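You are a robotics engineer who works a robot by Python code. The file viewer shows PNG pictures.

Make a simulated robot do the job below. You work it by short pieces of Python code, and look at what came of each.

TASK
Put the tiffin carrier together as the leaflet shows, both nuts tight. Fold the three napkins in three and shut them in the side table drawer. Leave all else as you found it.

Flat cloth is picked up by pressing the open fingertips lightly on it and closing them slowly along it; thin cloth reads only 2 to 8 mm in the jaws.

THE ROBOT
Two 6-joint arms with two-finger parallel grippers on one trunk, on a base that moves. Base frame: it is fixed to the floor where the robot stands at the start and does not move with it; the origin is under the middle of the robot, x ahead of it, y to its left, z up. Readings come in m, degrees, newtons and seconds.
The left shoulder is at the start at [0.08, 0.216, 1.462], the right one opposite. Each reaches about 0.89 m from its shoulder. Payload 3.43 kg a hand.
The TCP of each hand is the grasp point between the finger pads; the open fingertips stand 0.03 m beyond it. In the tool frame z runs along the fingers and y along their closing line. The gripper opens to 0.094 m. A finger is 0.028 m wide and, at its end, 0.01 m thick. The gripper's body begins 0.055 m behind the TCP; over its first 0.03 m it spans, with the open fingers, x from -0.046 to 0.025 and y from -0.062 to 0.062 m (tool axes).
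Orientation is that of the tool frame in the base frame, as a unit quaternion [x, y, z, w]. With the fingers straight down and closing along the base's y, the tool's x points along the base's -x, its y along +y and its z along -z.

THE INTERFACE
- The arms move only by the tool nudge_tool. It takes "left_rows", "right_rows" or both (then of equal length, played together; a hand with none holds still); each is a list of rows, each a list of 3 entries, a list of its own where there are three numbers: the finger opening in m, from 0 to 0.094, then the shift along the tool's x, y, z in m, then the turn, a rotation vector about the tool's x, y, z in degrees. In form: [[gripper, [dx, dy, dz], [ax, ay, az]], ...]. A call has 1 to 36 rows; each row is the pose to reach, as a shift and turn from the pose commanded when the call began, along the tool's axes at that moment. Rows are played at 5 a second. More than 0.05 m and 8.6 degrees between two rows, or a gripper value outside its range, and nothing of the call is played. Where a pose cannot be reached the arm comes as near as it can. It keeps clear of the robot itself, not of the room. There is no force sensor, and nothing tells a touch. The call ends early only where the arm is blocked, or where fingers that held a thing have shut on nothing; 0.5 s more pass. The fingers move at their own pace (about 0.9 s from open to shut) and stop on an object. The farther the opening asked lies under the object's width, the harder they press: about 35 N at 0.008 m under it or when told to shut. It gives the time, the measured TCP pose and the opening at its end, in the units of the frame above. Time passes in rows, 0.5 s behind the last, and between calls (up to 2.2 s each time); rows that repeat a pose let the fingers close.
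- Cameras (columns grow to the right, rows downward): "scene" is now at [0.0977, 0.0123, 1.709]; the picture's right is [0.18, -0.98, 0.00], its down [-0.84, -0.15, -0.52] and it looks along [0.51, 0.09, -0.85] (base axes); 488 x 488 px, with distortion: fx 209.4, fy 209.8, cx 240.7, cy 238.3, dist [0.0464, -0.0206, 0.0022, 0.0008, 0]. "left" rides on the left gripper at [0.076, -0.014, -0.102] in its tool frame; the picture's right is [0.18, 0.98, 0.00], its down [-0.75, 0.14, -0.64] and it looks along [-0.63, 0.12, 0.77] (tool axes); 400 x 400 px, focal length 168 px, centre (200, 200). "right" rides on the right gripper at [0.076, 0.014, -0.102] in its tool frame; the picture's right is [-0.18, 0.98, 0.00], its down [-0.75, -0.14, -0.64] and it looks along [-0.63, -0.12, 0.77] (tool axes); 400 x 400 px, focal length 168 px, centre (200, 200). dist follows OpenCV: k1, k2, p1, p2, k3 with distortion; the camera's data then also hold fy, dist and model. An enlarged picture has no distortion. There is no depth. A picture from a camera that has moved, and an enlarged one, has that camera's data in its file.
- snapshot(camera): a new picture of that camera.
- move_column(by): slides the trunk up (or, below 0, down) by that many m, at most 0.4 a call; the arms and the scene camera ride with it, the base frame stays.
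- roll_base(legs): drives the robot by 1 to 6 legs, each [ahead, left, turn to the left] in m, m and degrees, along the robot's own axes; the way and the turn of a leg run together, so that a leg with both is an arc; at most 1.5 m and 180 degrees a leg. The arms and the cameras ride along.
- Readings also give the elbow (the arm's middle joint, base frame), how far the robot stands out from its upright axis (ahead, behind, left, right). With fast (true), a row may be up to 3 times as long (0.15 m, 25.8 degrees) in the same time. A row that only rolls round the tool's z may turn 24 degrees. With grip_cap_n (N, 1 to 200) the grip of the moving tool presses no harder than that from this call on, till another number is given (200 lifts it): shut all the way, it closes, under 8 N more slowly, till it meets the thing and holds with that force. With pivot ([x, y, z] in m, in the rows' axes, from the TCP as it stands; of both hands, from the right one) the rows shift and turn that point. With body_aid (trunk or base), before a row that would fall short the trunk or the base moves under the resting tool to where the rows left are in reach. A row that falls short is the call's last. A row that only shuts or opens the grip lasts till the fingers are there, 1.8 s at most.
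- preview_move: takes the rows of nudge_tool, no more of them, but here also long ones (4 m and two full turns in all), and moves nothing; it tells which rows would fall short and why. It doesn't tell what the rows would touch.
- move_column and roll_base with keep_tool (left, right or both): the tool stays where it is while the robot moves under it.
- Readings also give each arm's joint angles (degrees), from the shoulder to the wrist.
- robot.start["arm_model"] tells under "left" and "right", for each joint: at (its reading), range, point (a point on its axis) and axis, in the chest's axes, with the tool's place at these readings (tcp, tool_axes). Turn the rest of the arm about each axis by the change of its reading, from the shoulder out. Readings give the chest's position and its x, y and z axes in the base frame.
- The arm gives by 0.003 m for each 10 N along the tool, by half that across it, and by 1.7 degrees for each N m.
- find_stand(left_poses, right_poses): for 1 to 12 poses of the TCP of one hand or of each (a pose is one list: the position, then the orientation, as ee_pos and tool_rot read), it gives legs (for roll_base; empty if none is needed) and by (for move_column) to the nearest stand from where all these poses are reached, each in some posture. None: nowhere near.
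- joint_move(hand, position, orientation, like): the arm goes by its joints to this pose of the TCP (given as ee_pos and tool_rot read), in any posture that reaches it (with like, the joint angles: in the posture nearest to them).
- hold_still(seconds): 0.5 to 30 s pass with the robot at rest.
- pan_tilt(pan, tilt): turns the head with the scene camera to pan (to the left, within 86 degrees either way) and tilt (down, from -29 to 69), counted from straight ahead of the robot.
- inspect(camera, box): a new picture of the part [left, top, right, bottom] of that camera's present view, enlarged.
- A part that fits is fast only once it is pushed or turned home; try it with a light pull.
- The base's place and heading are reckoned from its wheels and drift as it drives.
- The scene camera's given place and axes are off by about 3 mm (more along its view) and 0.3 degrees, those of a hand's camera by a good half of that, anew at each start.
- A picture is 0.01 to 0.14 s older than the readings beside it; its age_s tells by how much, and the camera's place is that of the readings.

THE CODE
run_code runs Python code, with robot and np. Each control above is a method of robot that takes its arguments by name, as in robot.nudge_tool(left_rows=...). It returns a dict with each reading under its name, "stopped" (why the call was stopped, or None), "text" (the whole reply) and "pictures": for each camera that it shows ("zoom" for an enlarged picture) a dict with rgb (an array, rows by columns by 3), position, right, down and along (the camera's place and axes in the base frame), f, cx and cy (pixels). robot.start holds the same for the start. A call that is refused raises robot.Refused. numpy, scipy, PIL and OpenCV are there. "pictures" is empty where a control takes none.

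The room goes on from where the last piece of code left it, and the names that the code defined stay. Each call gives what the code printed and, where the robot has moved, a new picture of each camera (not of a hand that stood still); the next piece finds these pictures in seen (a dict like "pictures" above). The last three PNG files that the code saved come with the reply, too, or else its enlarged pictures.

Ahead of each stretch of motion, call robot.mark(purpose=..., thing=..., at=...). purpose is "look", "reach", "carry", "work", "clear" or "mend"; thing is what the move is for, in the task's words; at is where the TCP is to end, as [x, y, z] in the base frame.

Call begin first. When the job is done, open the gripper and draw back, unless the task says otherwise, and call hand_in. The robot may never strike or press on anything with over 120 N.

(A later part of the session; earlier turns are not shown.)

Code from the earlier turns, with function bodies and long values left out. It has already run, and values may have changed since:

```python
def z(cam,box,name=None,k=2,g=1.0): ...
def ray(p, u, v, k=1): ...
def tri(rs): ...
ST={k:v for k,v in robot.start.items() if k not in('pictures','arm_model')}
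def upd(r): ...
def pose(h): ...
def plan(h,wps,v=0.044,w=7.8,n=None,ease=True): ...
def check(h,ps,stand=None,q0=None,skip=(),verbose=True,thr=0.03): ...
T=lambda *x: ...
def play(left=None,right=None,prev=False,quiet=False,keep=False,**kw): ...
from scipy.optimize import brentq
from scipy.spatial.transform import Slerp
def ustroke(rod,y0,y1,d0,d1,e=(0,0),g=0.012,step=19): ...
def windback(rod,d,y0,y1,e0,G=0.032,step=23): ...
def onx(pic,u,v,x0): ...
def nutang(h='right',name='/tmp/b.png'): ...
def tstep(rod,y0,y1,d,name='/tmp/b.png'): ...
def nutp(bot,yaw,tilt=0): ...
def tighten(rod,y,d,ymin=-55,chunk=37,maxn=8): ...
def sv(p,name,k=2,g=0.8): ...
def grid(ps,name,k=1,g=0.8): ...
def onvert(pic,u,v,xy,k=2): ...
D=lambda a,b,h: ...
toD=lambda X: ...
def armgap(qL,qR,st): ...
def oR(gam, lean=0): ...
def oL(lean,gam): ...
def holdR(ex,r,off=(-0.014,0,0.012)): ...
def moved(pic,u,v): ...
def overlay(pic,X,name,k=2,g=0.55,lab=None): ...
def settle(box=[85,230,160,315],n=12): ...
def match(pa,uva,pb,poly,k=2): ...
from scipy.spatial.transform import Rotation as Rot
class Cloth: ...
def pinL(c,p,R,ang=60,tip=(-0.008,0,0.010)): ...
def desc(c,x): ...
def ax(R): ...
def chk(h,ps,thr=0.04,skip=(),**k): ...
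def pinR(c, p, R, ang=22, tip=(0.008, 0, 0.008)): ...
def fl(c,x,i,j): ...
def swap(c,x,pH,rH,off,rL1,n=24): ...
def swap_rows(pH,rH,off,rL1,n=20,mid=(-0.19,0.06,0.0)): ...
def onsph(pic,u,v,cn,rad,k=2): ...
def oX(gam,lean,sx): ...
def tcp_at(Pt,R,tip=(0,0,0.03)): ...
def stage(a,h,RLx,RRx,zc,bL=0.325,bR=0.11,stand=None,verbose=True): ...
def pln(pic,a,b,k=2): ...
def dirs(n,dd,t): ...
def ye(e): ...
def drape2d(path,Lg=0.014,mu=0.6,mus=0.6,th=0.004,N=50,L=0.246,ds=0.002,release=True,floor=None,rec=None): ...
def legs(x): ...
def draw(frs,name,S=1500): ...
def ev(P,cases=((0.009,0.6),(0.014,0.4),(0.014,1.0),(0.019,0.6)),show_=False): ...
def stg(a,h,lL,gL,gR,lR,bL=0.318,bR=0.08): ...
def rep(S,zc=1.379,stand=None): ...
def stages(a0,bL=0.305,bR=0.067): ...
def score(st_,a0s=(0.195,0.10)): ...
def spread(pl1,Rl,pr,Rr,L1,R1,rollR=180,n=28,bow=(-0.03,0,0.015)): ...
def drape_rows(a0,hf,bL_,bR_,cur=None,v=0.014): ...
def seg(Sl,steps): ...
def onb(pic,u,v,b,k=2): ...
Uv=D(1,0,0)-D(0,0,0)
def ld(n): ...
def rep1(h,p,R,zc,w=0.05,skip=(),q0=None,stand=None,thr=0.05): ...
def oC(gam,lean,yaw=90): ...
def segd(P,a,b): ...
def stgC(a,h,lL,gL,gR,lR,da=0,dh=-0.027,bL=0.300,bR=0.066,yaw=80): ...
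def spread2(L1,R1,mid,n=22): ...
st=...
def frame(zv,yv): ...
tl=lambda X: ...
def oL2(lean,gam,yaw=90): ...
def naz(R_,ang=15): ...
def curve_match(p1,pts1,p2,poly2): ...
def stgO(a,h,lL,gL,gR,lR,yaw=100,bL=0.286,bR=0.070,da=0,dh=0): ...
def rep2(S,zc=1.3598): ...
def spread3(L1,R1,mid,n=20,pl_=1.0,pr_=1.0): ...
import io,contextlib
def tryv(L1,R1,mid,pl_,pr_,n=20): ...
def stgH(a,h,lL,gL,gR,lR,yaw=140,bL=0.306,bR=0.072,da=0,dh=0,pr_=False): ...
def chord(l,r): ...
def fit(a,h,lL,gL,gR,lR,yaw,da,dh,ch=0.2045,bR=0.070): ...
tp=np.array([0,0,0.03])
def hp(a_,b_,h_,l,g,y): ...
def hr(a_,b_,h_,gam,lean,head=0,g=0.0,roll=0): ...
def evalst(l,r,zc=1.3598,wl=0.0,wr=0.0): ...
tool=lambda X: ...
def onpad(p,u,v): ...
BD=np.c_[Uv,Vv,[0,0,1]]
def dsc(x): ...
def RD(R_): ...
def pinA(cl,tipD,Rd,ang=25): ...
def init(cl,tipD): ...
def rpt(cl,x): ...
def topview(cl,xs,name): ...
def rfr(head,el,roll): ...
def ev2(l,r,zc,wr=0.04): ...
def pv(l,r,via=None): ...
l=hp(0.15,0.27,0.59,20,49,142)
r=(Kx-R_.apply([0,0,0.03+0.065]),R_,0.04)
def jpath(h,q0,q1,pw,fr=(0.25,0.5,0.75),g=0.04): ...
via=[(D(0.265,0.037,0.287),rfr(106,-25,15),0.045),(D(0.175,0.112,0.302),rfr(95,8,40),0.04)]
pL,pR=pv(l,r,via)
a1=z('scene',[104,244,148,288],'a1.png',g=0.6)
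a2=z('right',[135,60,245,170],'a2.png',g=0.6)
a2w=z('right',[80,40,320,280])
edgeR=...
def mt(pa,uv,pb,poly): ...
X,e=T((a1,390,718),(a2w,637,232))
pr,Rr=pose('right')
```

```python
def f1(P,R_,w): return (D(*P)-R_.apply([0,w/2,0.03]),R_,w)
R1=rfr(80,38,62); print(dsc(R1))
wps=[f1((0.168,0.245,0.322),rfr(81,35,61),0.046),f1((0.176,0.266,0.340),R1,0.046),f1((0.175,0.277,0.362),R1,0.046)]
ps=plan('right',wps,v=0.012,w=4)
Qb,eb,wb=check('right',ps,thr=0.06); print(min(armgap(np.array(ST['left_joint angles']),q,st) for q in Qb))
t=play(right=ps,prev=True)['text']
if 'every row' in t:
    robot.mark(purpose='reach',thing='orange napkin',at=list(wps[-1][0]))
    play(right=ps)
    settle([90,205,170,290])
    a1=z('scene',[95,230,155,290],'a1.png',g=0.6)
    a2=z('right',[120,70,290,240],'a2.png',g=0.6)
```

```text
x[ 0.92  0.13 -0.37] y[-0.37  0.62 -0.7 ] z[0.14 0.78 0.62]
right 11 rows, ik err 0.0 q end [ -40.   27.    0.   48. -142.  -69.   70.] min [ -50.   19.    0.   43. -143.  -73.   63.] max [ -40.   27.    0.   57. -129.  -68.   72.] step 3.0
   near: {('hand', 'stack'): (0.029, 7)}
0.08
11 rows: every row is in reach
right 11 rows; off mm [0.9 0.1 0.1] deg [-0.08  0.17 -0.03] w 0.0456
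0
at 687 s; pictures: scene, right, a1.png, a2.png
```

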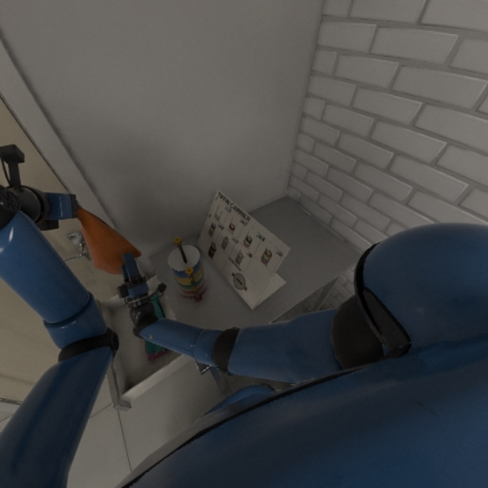

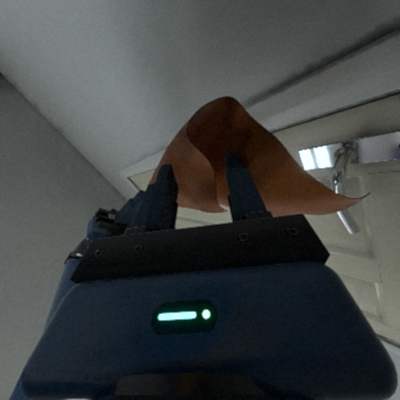

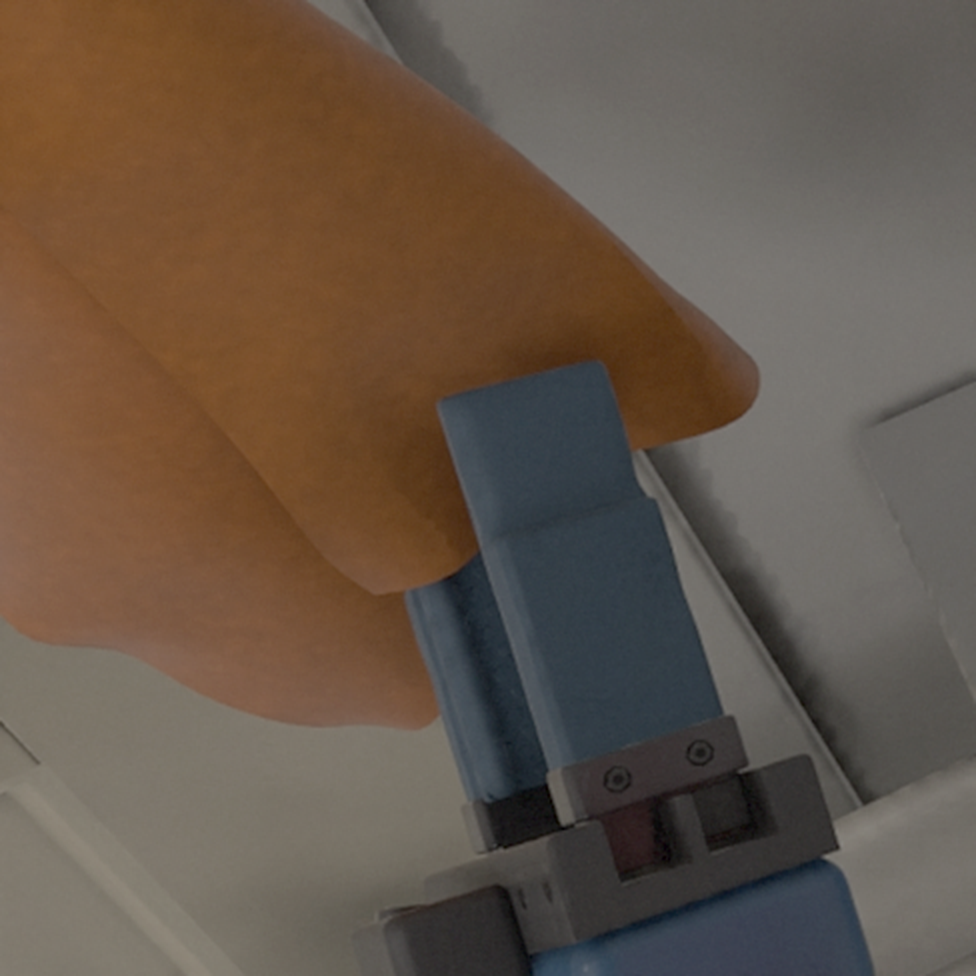

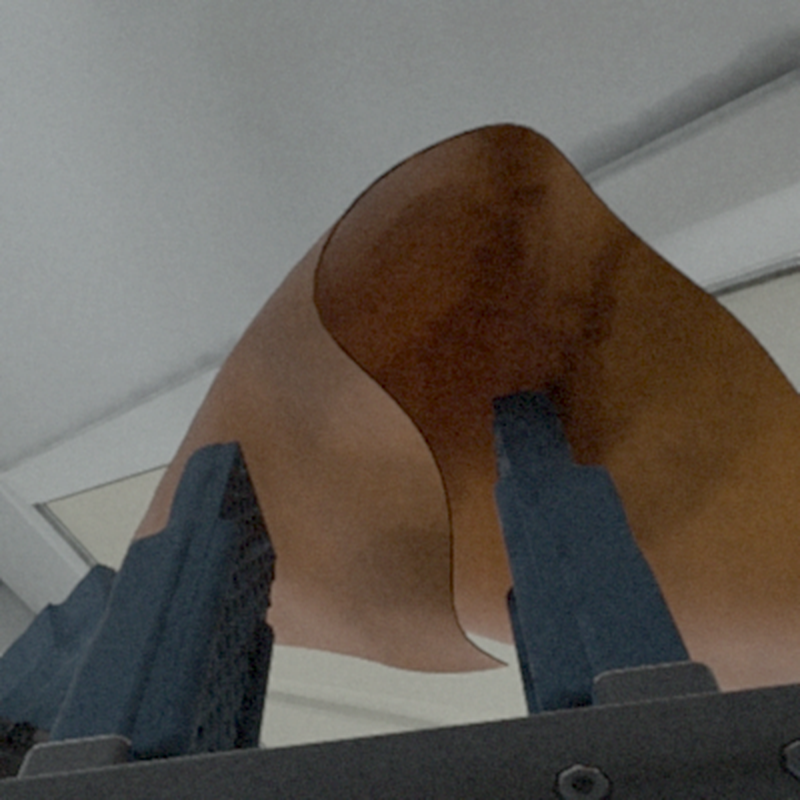

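```python
pr,Rr=pose('right'); tl_=lambda X:(Rr.inv().apply(X-pr)*1000).round(1)
X,e=T((a1,378,595),(a2,505,664)); print('K3',toD(X),np.round(e,4),tl_(X)); K3w=X
def mt2(pa,uv,pb,poly):
    poly=np.array(poly,float); P=np.vstack([np.linspace(poly[i],poly[i+1],12) for i in range(len(poly)-1)]); ra=ray(pa,*uv,2)
    es=[tri([ra,ray(pb,*q,2)]) for q in P]; ee=np.array([x[1][0] for x in es])
    for i in range(len(ee)):
        if ee[i]<0.0012 and (i==0 or ee[i]<=ee[i-1]) and (i==len(ee)-1 or ee[i]<ee[i+1]): print(uv,P[i].round(),toD(es[i][0]).round(4),tl_(es[i][0]),round(ee[i],4))
near=[(505,664),(470,642),(455,610),(451,520),(438,465),(415,425),(375,380),(330,333),(315,295),(322,255),(345,215)]
for uv in [(420,589),(450,576),(478,552),(640,448),(720,428)]: mt2(a1,uv,a2,near)
free=[(505,664),(460,671),(400,668),(350,655),(275,644)]
for uv in [(350,578),(320,550),(280,505),(240,450)]: mt2(a1,uv,a2,free)
print(dsc(Rr))
```

```text
K3 [0.1542 0.2501 0.3547] [0.0023 0.0023] [-20.8  19.6   1.5]
(420, 589) [462. 625.] [0.1634 0.2475 0.3561] [-13.2  13.6   1.6] 0.0
(450, 576) [454. 594.] [0.1691 0.2488 0.3549] [-7.3 13.1  2.7] 0.0003
(478, 552) [452. 553.] [0.175  0.2525 0.354 ] [-1.1 13.8  5.9] 0.0003
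(640, 448) [359. 363.] [0.2088 0.2588 0.3561] [30.   3.7 16.7] 0.0001
(720, 428) [320. 266.] [0.2236 0.2589 0.352 ] [45.1  1.2 16.4] 0.0001
(720, 428) [322. 255.] [0.2241 0.2596 0.3513] [45.9  2.  16.6] 0.0005
(350, 578) [411. 669.] [0.1557 0.2428 0.3717] [-26.7   2.7   6.5] 0.0
(350, 578) [400. 668.] [0.1563 0.2416 0.3732] [-26.8   0.7   6.6] 0.0004
(320, 550) [391. 666.] [0.1542 0.2442 0.3804] [-31.1  -1.9  12.8] 0.0
(280, 505) [364. 659.] [0.1528 0.2466 0.3931] [-36.8  -8.8  22.2] 0.0001
(280, 505) [350. 655.] [0.154  0.2452 0.3951] [-36.7 -11.4  22.6] 0.0008
(240, 450) [323. 651.] [0.153  0.2474 0.4094] [-42.6 -19.7  32.9] 0.0001
x[ 0.92  0.13 -0.37] y[-0.37  0.62 -0.7 ] z[0.14 0.78 0.61]
at 687 s; pictures: none, as the robot has not moved
```

```python
def edges_in(R_,n=(0,-1,0)):
    M=BD.T@R_.as_matrix(); y=-M[:,1]; n=np.array(n,float); ax=np.cross(n,y); th=np.arctan2(np.linalg.norm(ax),n@y); Q=Rot.from_rotvec(ax/np.linalg.norm(ax)*th)
    fe=M.T@Q.apply([0,0,1.]); return round(np.degrees(np.arctan2(fe[2],-fe[0]))),round(np.degrees(th))
qL=np.array(ST['left_joint angles'])
for c_ in [(80,38,62),(75,22,35),(72,18,30),(70,15,28),(68,20,35),(72,10,25)]:
    R_=rfr(*c_); w_=(K3w-R_.apply([0,0.008,0.010]),R_,0.03); ps=plan('right',[w_],v=0.012,w=5)
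    with contextlib.redirect_stdout(io.StringIO()):
        Qb,eb,wb=check('right',ps); t=play(right=ps,prev=True)['text']
    print(c_,edges_in(R_),Qb[-1].round(),round(eb,4),armgap(qL,Qb[-1],st),t[:90])
```

```text
(80, 38, 62) (72, 52) [ -42.   31.    0.   39. -142.  -74.   70.] 0.0 0.106 every row is in reach
(75, 22, 35) (45, 65) [ -46.   25.    0.   59. -119.  -63.   75.] 0.0 0.067 every row is in reach
(72, 18, 30) (38, 66) [ -47.   26.    0.   60. -112.  -64.   74.] 0.0 0.052 every row is in reach
(70, 15, 28) (33, 65) [ -48.   27.    0.   61. -108.  -66.   72.] 0.0 0.04 every row is in reach
(68, 20, 35) (41, 61) [ -47.   29.    0.   53. -114.  -70.   71.] 0.0 0.052 every row is in reach
(72, 10, 25) (28, 70) [ -47.   25.    0.   68. -100.  -62.   68.] 0.0 0.024 every row is in reach
at 687 s; pictures: scene
```

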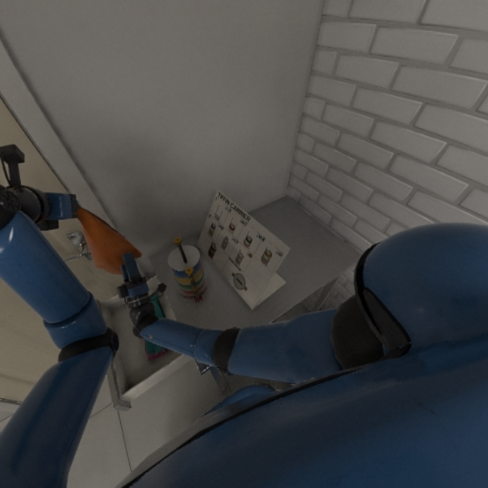

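```python
R_=rfr(70,15,28); Rm=rfr(75,27,46)
wps=[(K3w-Rm.apply([-0.008,0.013,0.005]),Rm,0.04),(K3w-R_.apply([0.001,0.009,0.008]),R_,0.03)]
ps=plan('right',wps,v=0.012,w=5)
Qb,eb,wb=check('right',ps,thr=0.06)
robot.mark(purpose='reach',thing='orange napkin',at=list(wps[-1][0]))
play(right=ps)
settle([90,205,170,290])
a1=z('scene',[95,230,155,290],'a1.png',g=0.6)
a2=z('right',[120,70,290,240],'a2.png',g=0.6)
```

```text
right 9 rows, ik err 0.0 q end [ -47.   27.    0.   61. -108.  -65.   71.] min [ -47.   26.    0.   49. -140.  -68.   70.] max [ -41.   27.    0.   61. -108.  -65.   71.] step 5.0
   near: {('hand', 'stack'): (0.036, 0)}
right 9 rows; off mm [-1.1  0.1  0.3] deg [ 0.24 -0.   -0.12] w 0.0289
14
at 690 s; pictures: scene, right, a1.png, a2.png
```

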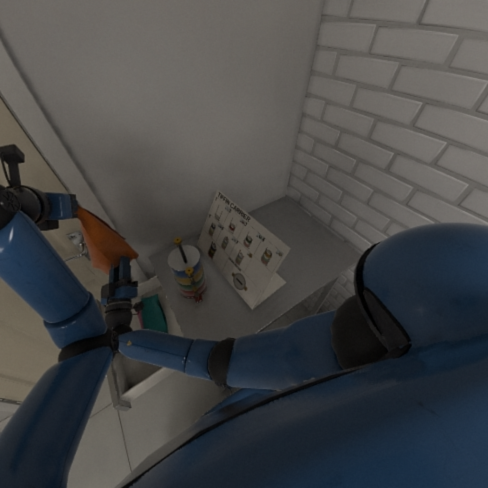

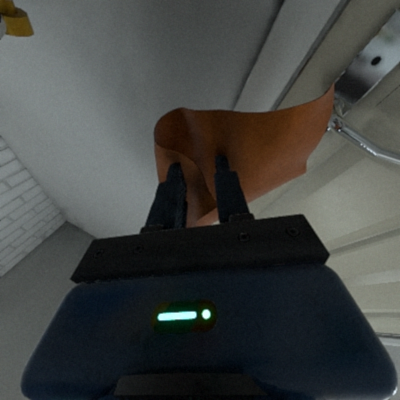

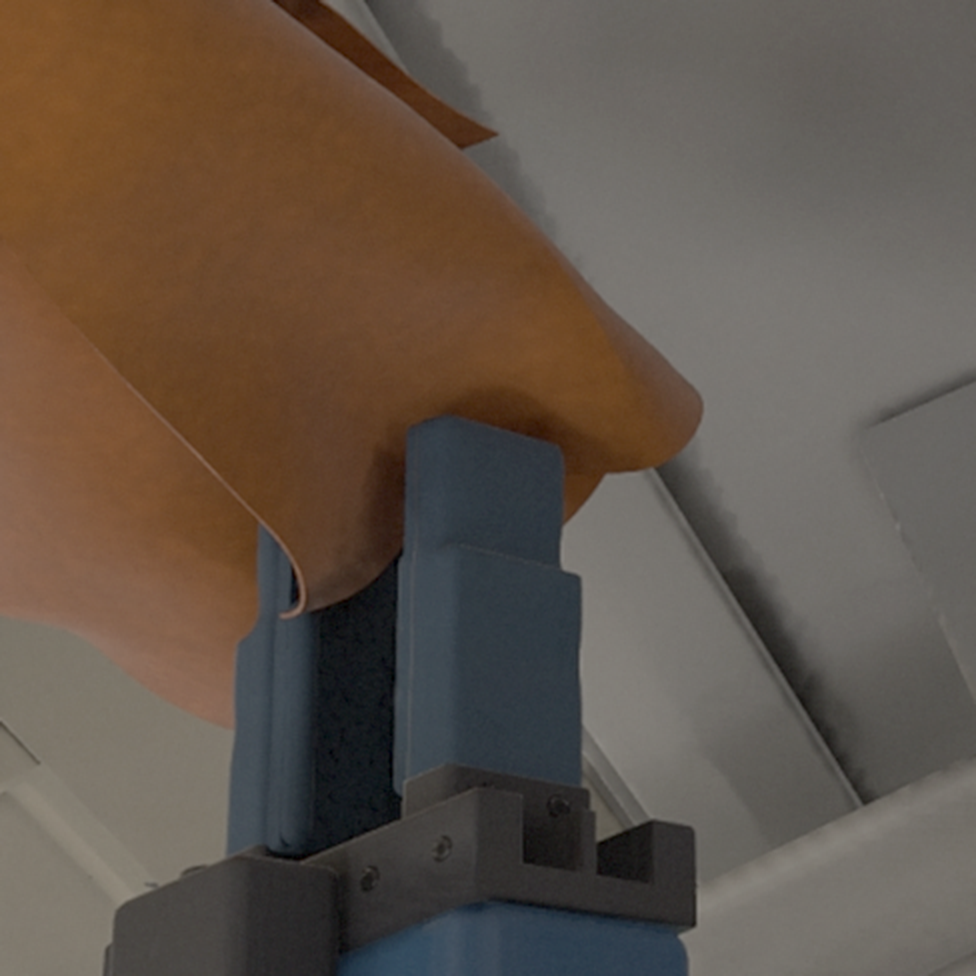

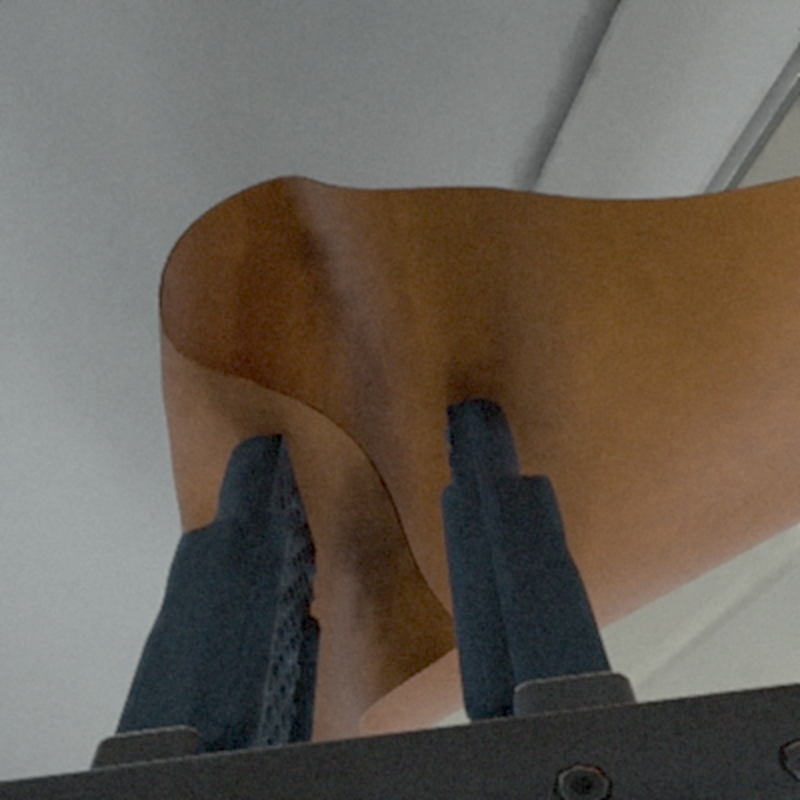

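```python
pr,Rr=pose('right')
near=[(475,645),(455,630),(430,590),(410,550),(392,500),(370,460),(345,430),(310,405),(260,384),(200,366),(172,345)]
for uv in [(284,617),(305,612),(340,602),(380,575),(400,552),(620,472)]: mt2(a1,uv,a2,near)
free=[(475,640),(452,650),(410,680),(370,708),(358,722),(360,740)]
for uv in [(300,603),(301,580),(285,550),(260,520),(220,477),(180,437)]: mt2(a1,uv,a2,free)
```

```text
(284, 617) [457. 631.] [0.1418 0.2456 0.3661] [-14.7  10.9   2.8] 0.0001
(284, 617) [455. 630.] [0.142  0.2456 0.3661] [-14.6  10.8   2.9] 0.0001
(305, 612) [446. 615.] [0.1449 0.2461 0.3645] [-11.6   9.4   4. ] 0.0001
(340, 602) [426. 583.] [0.1506 0.2478 0.3614] [-5.9  7.   6.5] 0.0
(380, 575) [405. 536.] [0.1579 0.2525 0.3589] [ 0.2  4.4 12.6] 0.0001
(400, 552) [394. 505.] [0.1624 0.2569 0.358 ] [ 3.6  3.1 17.9] 0.0
(400, 552) [392. 500.] [0.1627 0.2573 0.3576] [ 4.1  3.2 18.2] 0.0003
(620, 472) [197. 364.] [0.2035 0.2579 0.3528] [ 29.5 -26.5  31. ] 0.0001
(300, 603) [358. 722.] [0.1489 0.2302 0.3838] [-26.9  -9.2  -4.1] 0.0002
(260, 520) [358. 722.] [0.1493 0.2391 0.3989] [-39.1 -12.5   8.1] 0.001
(220, 477) [358. 722.] [0.1481 0.2442 0.4081] [-47.2 -13.6  14.7] 0.0002
(180, 437) [392. 693.] [0.1443 0.2562 0.4098] [-50.   -6.4  24.8] 0.0
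(180, 437) [370. 708.] [0.1461 0.2521 0.4138] [-52.7 -11.4  22.7] 0.0008
(180, 437) [359. 732.] [0.1463 0.2477 0.4178] [-56.2 -15.2  19.9] 0.0
at 690 s; pictures: none, as the robot has not moved
```

```python
pr,Rr=pose('right')
ps=[(pr+Rr.apply([-0.003,0.001,0]),Rr,0.028),(pr+Rr.apply([-0.007,0.001,-0.001]),Rr,0.022),(pr+Rr.apply([-0.010,0,-0.003]),Rr,0.014),(pr+Rr.apply([-0.011,0,-0.004]),Rr,0.005),(pr+Rr.apply([-0.011,0,-0.004]),Rr,0.0),(pr+Rr.apply([-0.011,0,-0.004]),Rr,0.0)]
robot.mark(purpose='reach',thing='orange napkin',at=list(ps[-1][0]))
play(right=ps)
settle([90,205,170,290])
a1=z('scene',[95,230,155,290],'a1.png',g=0.6)
a2=z('right',[120,70,290,240],'a2.png',g=0.6)
```

```text
right 6 rows; off mm [ 0.6  0.4 -0.4] deg [-0.14  0.01  0.08] w 0.0062
11
at 692 s; pictures: scene, right, a1.png, a2.png
```

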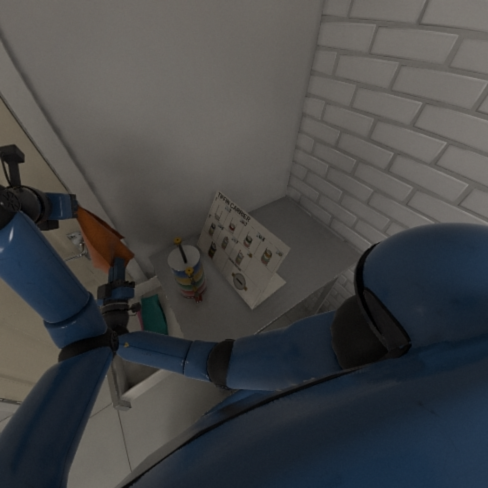

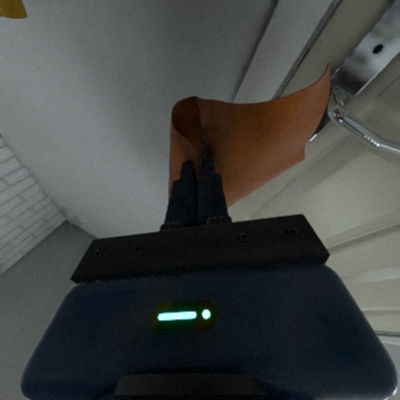

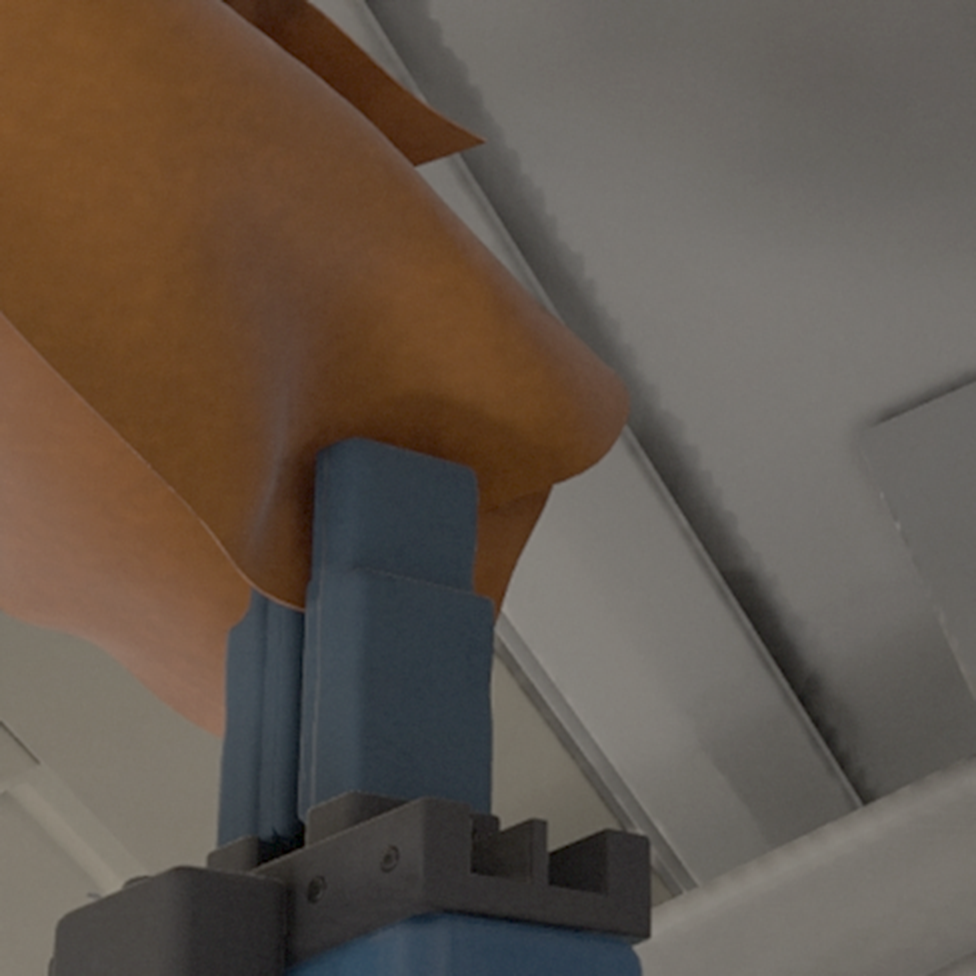

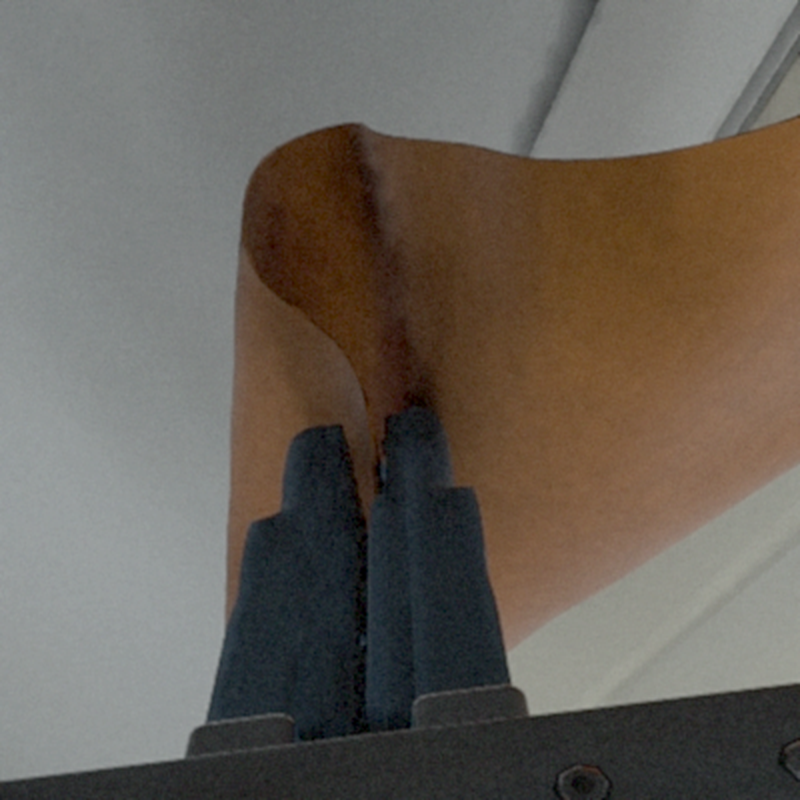

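```python
r_=robot.snapshot(camera='right'); print(r_['text']); print({k:v for k,v in r_.items() if 'width' in k})
a2=z('right',[170,130,230,190],'a2.png',g=0.5)
a1=z('scene',[108,252,132,276],'a1.png',g=0.6)
```

```text
taken
{}
at 694 s; pictures: a2.png, a1.png
```

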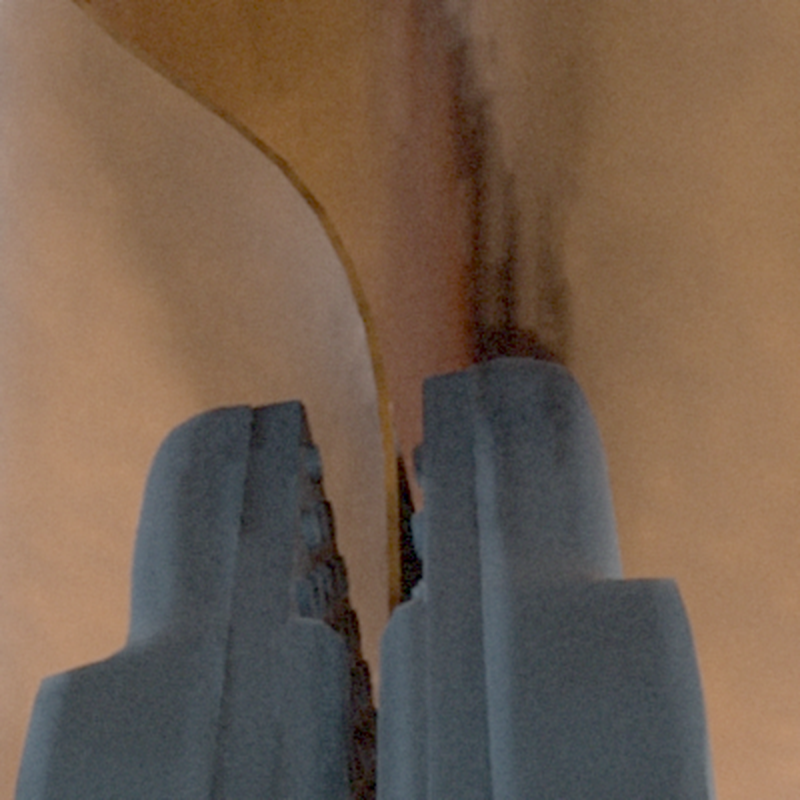

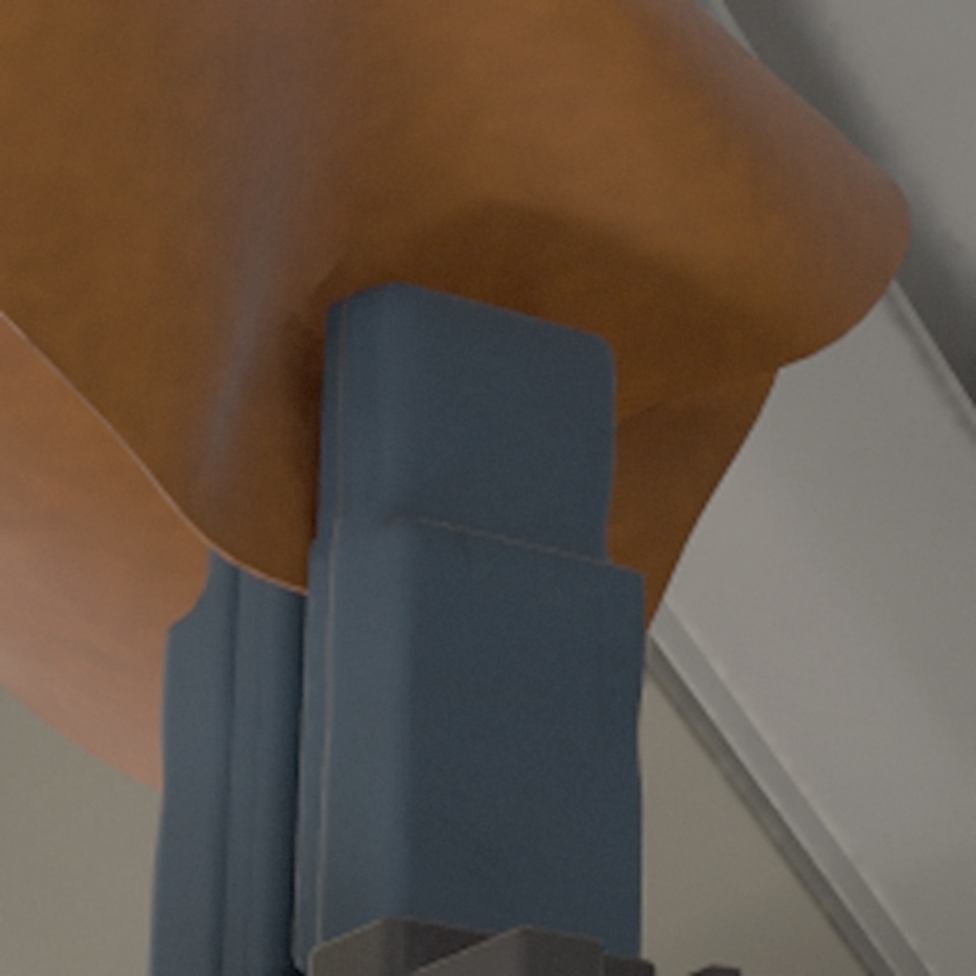

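```python
r_=upd(robot.nudge_tool(right_rows=[[0.0,[0,0,0],[0,0,0]]],grip_cap_n=35)); print(r_['text'][:600]); print(ST['right_gripper_width'],ST['left_gripper_width'])
a2=z('right',[170,130,230,190],'a2.png',g=0.5)
```

```text
t: 694.4
left_ee_pos: [0.4526, 0.1628, 1.308]
left_tool_rot: [0.746, 0.5, 0.305, -0.317]
left_gripper_width: 0.0016
left_joint angles: [-8.7, 45.5, 0.0, 121.7, 3.7, -115.1, 166.7]
left_elbow: [0.413, -0.103, 1.132]
right_ee_pos: [0.4613, 0.1516, 1.0658]
right_tool_rot: [-0.48, 0.373, 0.325, 0.724]
right_gripper_width: 0.0062
right_joint angles: [-48.2, 27.0, 0.0, 62.2, -106.9, -66.0, 69.8]
right_elbow: [0.661, -0.24, 1.054]
right joints allow a turn about the tool's z of: [100.0, -240.0]
trunk travel left (down, up): [-0.691, 0.149]
robot x, y, heading: [0.6034, -0.4555, 92.9]
stands out: [0.6
0.0062 0.0016
at 694 s; pictures: scene, a2.png
```

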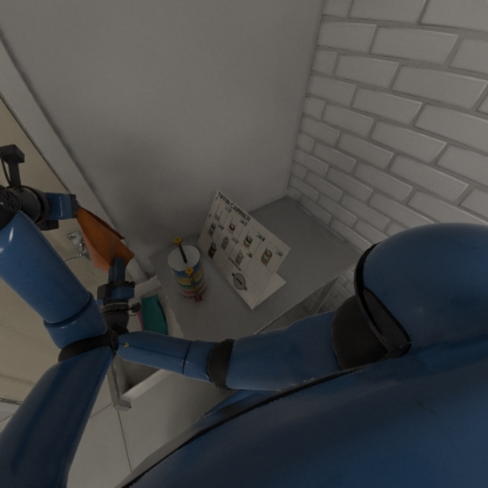

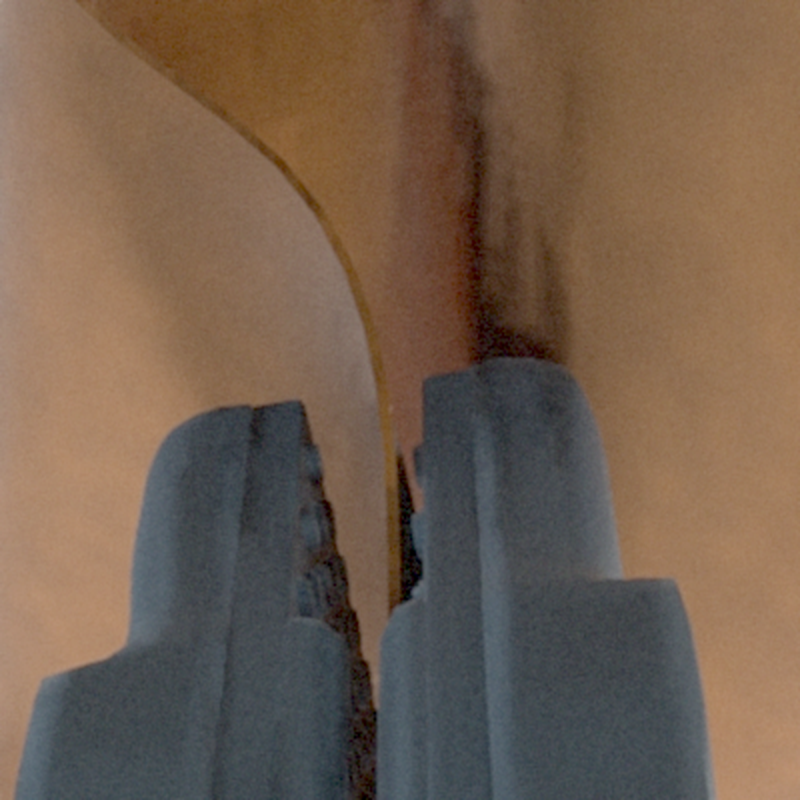

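```python
pl,Rl=pose('left'); pr,Rr=pose('right')
k0=np.array([0.009,0,0.021]); k3=np.array([-0.005,0,-0.003]); exL=np.array([-0.014,0,0.031]); exR=np.array([-0.014,0,0.001])
print('corners',toD(pl+Rl.apply(k0)),toD(pr+Rr.apply(k3)),np.linalg.norm(pl+Rl.apply(k0)-pr-Rr.apply(k3)),'chord',chord((pl,Rl),(pr,Rr)))
def stK(a,h,lL,gL,yL,gR,lR,bR=0.068,ch=0.207,da=0,dh=0,v=False):
    RL_,RR_=oL2(lL,gL,yL),oR(gR,lR); r=(D(a,bR,h)-RR_.apply(k3),RR_,0.0)
    bL=brentq(lambda b:np.linalg.norm(D(a+da,b,h+dh)-RL_.apply(k0)+RL_.apply(exL)-r[0]-RR_.apply(exR))-ch,0.2,0.4)
    l=(D(a+da,bL,h+dh)-RL_.apply(k0),RL_,0.0)
    if v: print('   bL',round(bL,3),'tipL',toD(l[0]+RL_.apply(tp)).round(3),'tipR',toD(r[0]+RR_.apply(tp)).round(3))
    return l,r
for S in [(0.175,0.30,20,4,150,28,-16),(0.175,0.30,15,0,148,28,-20),(0.175,0.30,10,-4,145,25,-22),(0.125,0.20,18,3,148,28,-22),(0.125,0.20,14,2,145,28,-25),(0.205,0.12,15,4,152,28,-8),(0.205,0.12,10,3,150,28,-12),(0.135,0.07,28,12,165,25,3),(0.135,0.07,28,10,165,30,0)]:
    l,r=stK(*S,v=True); print(S,*evalst(l,r)[1:],evalst(l,r)[0].round())
```

```text
corners [0.1513 0.268  0.6021] [0.1471 0.2323 0.3693] 0.23554376765498403 chord 0.2022
   bL 0.303 tipL [0.174 0.296 0.29 ] tipR [0.166 0.079 0.27 ]
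(0.175, 0.3, 20, 4, 150, 28, -16) 6.583866044740573e-11 [-41.1527   7.8954   0.     119.4148  -5.4277 -95.7801  39.6012] 3.742682582928367e-11 0.042 0.067 lhand-lever [  -4.   42.    0.   71.   20. -106.  165.]
   bL 0.304 tipL [0.173 0.296 0.29 ] tipR [0.164 0.079 0.27 ]
(0.175, 0.3, 15, 0, 148, 28, -20) 2.865672692524593e-14 [-39.6585   6.5803   0.     120.332   -1.906  -93.032   40.5197] 7.817139949975824e-11 0.044 0.064 lhand-wallL [  -6.   46.    0.   66.   16. -108.  163.]
   bL 0.304 tipL [0.171 0.296 0.291] tipR [0.163 0.077 0.27 ]
(0.175, 0.3, 10, -4, 145, 25, -22) 7.032926159640012e-12 [-37.7938   7.243    0.     119.9722   2.4331 -94.4701  40.1383] 4.635803387919601e-11 0.044 0.057 lhand-wallL [  -7.   50.    0.   58.   11. -110.  159.]
   bL 0.303 tipL [0.123 0.296 0.19 ] tipR [0.113 0.079 0.171]
(0.125, 0.2, 18, 3, 148, 28, -22) 4.312824937127005e-12 [-45.0222   4.9898   0.     102.6485  -3.8192 -72.7966  47.0639] 1.0867912740427839e-11 0.058 0.021 lhand-lever [ -0.  39.   0.  60.  18. -94. 154.]
   bL 0.303 tipL [0.122 0.295 0.19 ] tipR [0.112 0.079 0.171]
(0.125, 0.2, 14, 2, 145, 28, -25) 5.931973315778599e-10 [-44.0609   4.0243   0.     103.1436  -1.3299 -70.3471  46.9265] 5.6397249103954596e-12 0.06 0.034 lhand-lever [ -2.  40.   0.  59.  14. -95. 152.]
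   bL 0.304 tipL [0.203 0.296 0.11 ] tipR [0.201 0.079 0.089]
(0.205, 0.12, 15, 4, 152, 28, -8) 6.950441403341708e-13 [-40.3963   0.1762   0.      95.8555 -11.3218 -69.2265  40.3993] 4.0093239200409924e-14 0.091 0.022 lhand-table [ -9.  44.   0.  36.  14. -74. 162.]
   bL 0.304 tipL [0.202 0.296 0.11 ] tipR [0.198 0.079 0.089]
(0.205, 0.12, 10, 3, 150, 28, -12) 4.261993391873516e-09 [-38.8167  -0.9477   0.      96.717   -7.6235 -66.4377  39.5466] 8.77928904960578e-14 0.1 0.022 rhand-table [-11.  47.   0.  32.   9. -74. 162.]
   bL 0.304 tipL [0.138 0.297 0.06 ] tipR [0.137 0.077 0.038]
(0.135, 0.07, 28, 12, 165, 25, 3) 1.0656930895315129e-13 [-50.6645  13.714    0.      71.0198 -21.2804 -70.4679  51.1631] 2.2313902568262394e-11 0.049 0.037 rhand-dnear [  2.  37.   0.  35.  31. -62. 157.]
   bL 0.304 tipL [0.138 0.297 0.06 ] tipR [0.135 0.08  0.039]
(0.135, 0.07, 28, 10, 165, 30, 0) 3.1206708480398925e-10 [-51.3342  10.9312   0.      73.2952 -24.1081 -65.1112  54.3961] 5.156635284633383e-11 0.078 0.034 rhand-dnear [  2.  40.   0.  30.  31. -62. 156.]
at 694 s; pictures: none, as the robot has not moved
```

```python
def spreadK(L1,R1,n=20,pl_=1.0,pr_=1.0,ch=(0.2022,0.207),bow=(0,0,0),pc=1.0,side=0.0):
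    pl,Rl=pose('left'); pr,Rr=pose('right'); (pL1,RL1,_),(pR1,RR1,_)=L1,R1
    sL=Slerp([0,1],Rot.concatenate([Rl,RL1])); sR=Slerp([0,1],Rot.concatenate([Rr,RR1]))
    c0,c1=pr+Rr.apply(exR),pR1+RR1.apply(exR); d0=pl+Rl.apply(exL)-c0; d1=pL1+RL1.apply(exL)-c1
    u0,u1=d0/np.linalg.norm(d0),d1/np.linalg.norm(d1); om=np.arccos(u0@u1)
    a,b,info=[],[],[]
    for s in np.linspace(0,1,n+1)[1:]:
        t=0.65*s+0.35*(3*s*s-2*s**3); RL_,RR_=sL(t**pl_),sR(t**pr_); c=c0+(c1-c0)*t**pc+4*t*(1-t)*(BD@np.array(bow,float))
        u=(np.sin((1-t)*om)*u0+np.sin(t*om)*u1)/np.sin(om)+4*t*(1-t)*side*Uv; u/=np.linalg.norm(u); d=u*(np.linalg.norm(d0)+(np.linalg.norm(d1)-np.linalg.norm(d0))*t)
        a.append((c+d-RL_.apply(exL),RL_,0.0)); b.append((c-RR_.apply(exR),RR_,0.0))
        iL=RL_.inv().apply(-u); iR=RR_.inv().apply(u)
        info.append([np.degrees(np.arctan2(iL[2],-iL[0])),np.degrees(np.arcsin(iL[1])),np.degrees(np.arctan2(iR[2],-iR[0])),np.degrees(np.arcsin(iR[1]))])
    return a,b,np.array(info)
def chk2(a,b,prev=True):
    with contextlib.redirect_stdout(io.StringIO()):
        Qa,ea,wa=check('left',a);Qb,eb,wb=check('right',b); t=play(left=a,right=b,prev=True)['text'] if prev else ''
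    g=[armgap(x,y,st) for x,y in zip(Qa,Qb)]
    print('gap',min(g),int(np.argmin(g)),'err',round(ea,4),round(eb,4),min((v[0],k) for k,v in wa.items()),min((v[0],k) for k,v in wb.items()),'q1R',Qb[:,0].min().round(),'pitchL',Qa[:,5].min().round(),'rollL',Qa[:,6].max().round(),t[:140])
    return t
L1,R1=stK(0.17,0.31,15,0,148,28,-20,v=True)
for kw in [dict(),dict(pr_=1.5),dict(pr_=1.5,bow=(0.02,0,0),side=-0.1),dict(pr_=1.3,bow=(0.03,0,-0.01),side=-0.2,pl_=1.3)]:
    a,b,info=spreadK(L1,R1,**kw); print(kw); chk2(a,b); print(info[::4].round().T)
```

```text
bL 0.304 tipL [0.168 0.296 0.3  ] tipR [0.159 0.079 0.28 ]
{}
gap -0.025 6 err 0.0036 0.0 (0.062, ('hand', 'wallL')) (0.092, ('hand', 'rodR')) q1R -52.0 pitchL -115.0 rollL 167.0 left hand would fall short: row 3, 4, 5, 6, 7, 11, 12 (row 3: joint 5 at its end (1 is at the shoulder); short by 0.007 m and 3.0 degrees; a
[[ 30.  24.  17.   9.   1.]
 [ 13.  17.  23.  28.  33.]
 [ 24.  23.  23.  27.  31.]
 [-21. -11.  -2.   4.   3.]]
{'pr_': 1.5}
gap -0.004 10 err 0.0036 0.0 (0.062, ('hand', 'wallL')) (0.092, ('hand', 'rodR')) q1R -54.0 pitchL -115.0 rollL 167.0 left hand would fall short: row 3, 4, 5, 6, 7, 12, 13 (row 3: joint 5 at its end (1 is at the shoulder); short by 0.007 m and 3.0 degrees; a
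[[ 30.  24.  17.   9.   1.]
 [ 13.  17.  23.  28.  33.]
 [ 27.  32.  34.  35.  34.]
 [-22. -12.  -3.   3.   3.]]
{'pr_': 1.5, 'bow': (0.02, 0, 0), 'side': -0.1}
gap 0.008 9 err 0.0035 0.0 (0.063, ('hand', 'wallL')) (0.092, ('hand', 'rodR')) q1R -52.0 pitchL -115.0 rollL 167.0 left hand would fall short: row 3, 4, 5, 6, 7 (row 3: joint 5 at its end (1 is at the shoulder); short by 0.007 m and 3.0 degrees; another p
[[ 30.  25.  19.  11.   2.]
 [ 14.  21.  28.  33.  35.]
 [ 27.  30.  32.  34.  35.]
 [-21.  -9.   3.   8.   6.]]
{'pr_': 1.3, 'bow': (0.03, 0, -0.01), 'side': -0.2, 'pl_': 1.3}
gap -0.002 7 err 0.0 0.0 (0.064, ('hand', 'wallL')) (0.084, ('hand', 'stack')) q1R -51.0 pitchL -114.0 rollL 167.0 right hand would fall short: row 7, 8, 9, 10, 11, 12, 13, 14, 15, 16, 17, 18, 19, 20 (row 7: the arm would meet the other arm; short by 0.00
[[ 29.  23.  16.   8.   1.]
 [ 15.  26.  34.  38.  38.]
 [ 26.  26.  27.  31.  34.]
 [-20.  -5.   8.  13.   8.]]
at 694 s; pictures: scene
```

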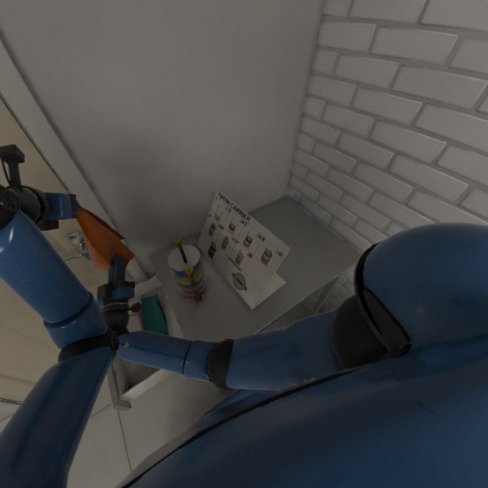

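```python
def swing(ps,ex,deg,pw=1.0):
    out=[]; n=len(ps)
    for i,(p,R_,g) in enumerate(ps):
        t=((i+1)/n)**pw; R2=Rot.from_euler('z',deg*4*t*(1-t),degrees=True)*R_; out.append((p+R_.apply(ex)-R2.apply(ex),R2,g))
    return out
for kw,dg,pw in [(dict(pr_=1.3,pl_=1.3,bow=(0.01,0,0),side=-0.05),18,0.8),(dict(pr_=1.2,pl_=1.3,bow=(0.01,0,0),side=-0.05),25,0.8),(dict(pr_=1.4,pl_=1.35,bow=(0.015,0,0),side=-0.08),20,0.9)]:
    a,b,info=spreadK(L1,R1,n=20,**kw); b=swing(b,exR,dg,pw); print(kw,dg); chk2(a,b)
    print('turn',max(np.degrees((x[1].inv()*y[1]).magnitude()) for x,y in zip(b,b[1:])))
```

```text
{'pr_': 1.3, 'pl_': 1.3, 'bow': (0.01, 0, 0), 'side': -0.05} 18
gap 0.026 2 err 0.0 0.0 (0.064, ('hand', 'wallL')) (0.078, ('hand', 'stack')) q1R -47.0 pitchL -114.0 rollL 167.0 every row is in reach
turn 5.865742850367998
{'pr_': 1.2, 'pl_': 1.3, 'bow': (0.01, 0, 0), 'side': -0.05} 25
gap 0.028 0 err 0.0 0.0 (0.064, ('hand', 'wallL')) (0.07, ('hand', 'stack')) q1R -47.0 pitchL -114.0 rollL 167.0 every row is in reach
turn 6.015968886759277
{'pr_': 1.4, 'pl_': 1.35, 'bow': (0.015, 0, 0), 'side': -0.08} 20
gap 0.028 1 err 0.0 0.0 (0.064, ('hand', 'wallL')) (0.072, ('hand', 'stack')) q1R -47.0 pitchL -114.0 rollL 167.0 every row is in reach
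turn 6.089714116807513
at 694 s; pictures: scene
```

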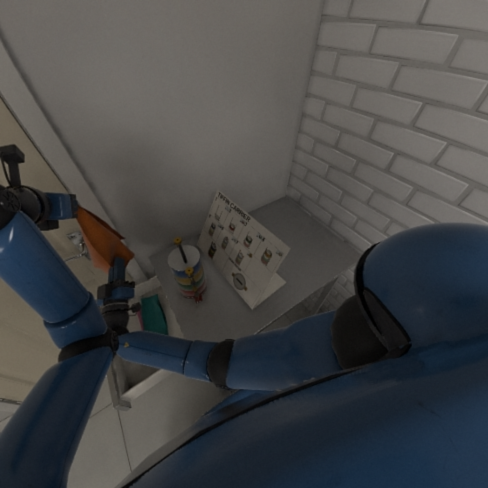

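```python
L1,R1=stK(0.155,0.315,15,0,148,28,-22,v=True)
a,b,info=spreadK(L1,R1,n=20,pr_=1.3,pl_=1.3,bow=(0.004,0,0),side=-0.07); b=swing(b,exR,23,0.85); t=chk2(a,b)
if 'every row' in t:
    robot.mark(purpose='carry',thing='orange napkin',at=list(R1[0]))
    play(left=a,right=b)
    settle([100,240,190,360])
    a1=z('scene',[80,240,200,370],'a1.png',g=0.6)
    a2=z('right',[80,20,330,270],'a2.png',g=0.6)
    a3=z('left',[100,60,330,290],'a3.png',g=0.6)
```

```text
bL 0.304 tipL [0.153 0.296 0.305] tipR [0.143 0.079 0.286]
gap 0.028 0 err 0.0 0.0 (0.06, ('hand', 'lever')) (0.082, ('hand', 'stack')) q1R -47.0 pitchL -114.0 rollL 167.0 every row is in reach
left 20 rows; off mm [ 0.3 -1.6 -0.4] deg [-0.36  0.11 -0.08] w 0.0016
right 20 rows; off mm [-0.2 -0.2 -0.7] deg [ 0.18 -0.12  0.02] w 0.0062
34  11
at 700 s; pictures: scene, right, left, a1.png, a2.png, a3.png
```

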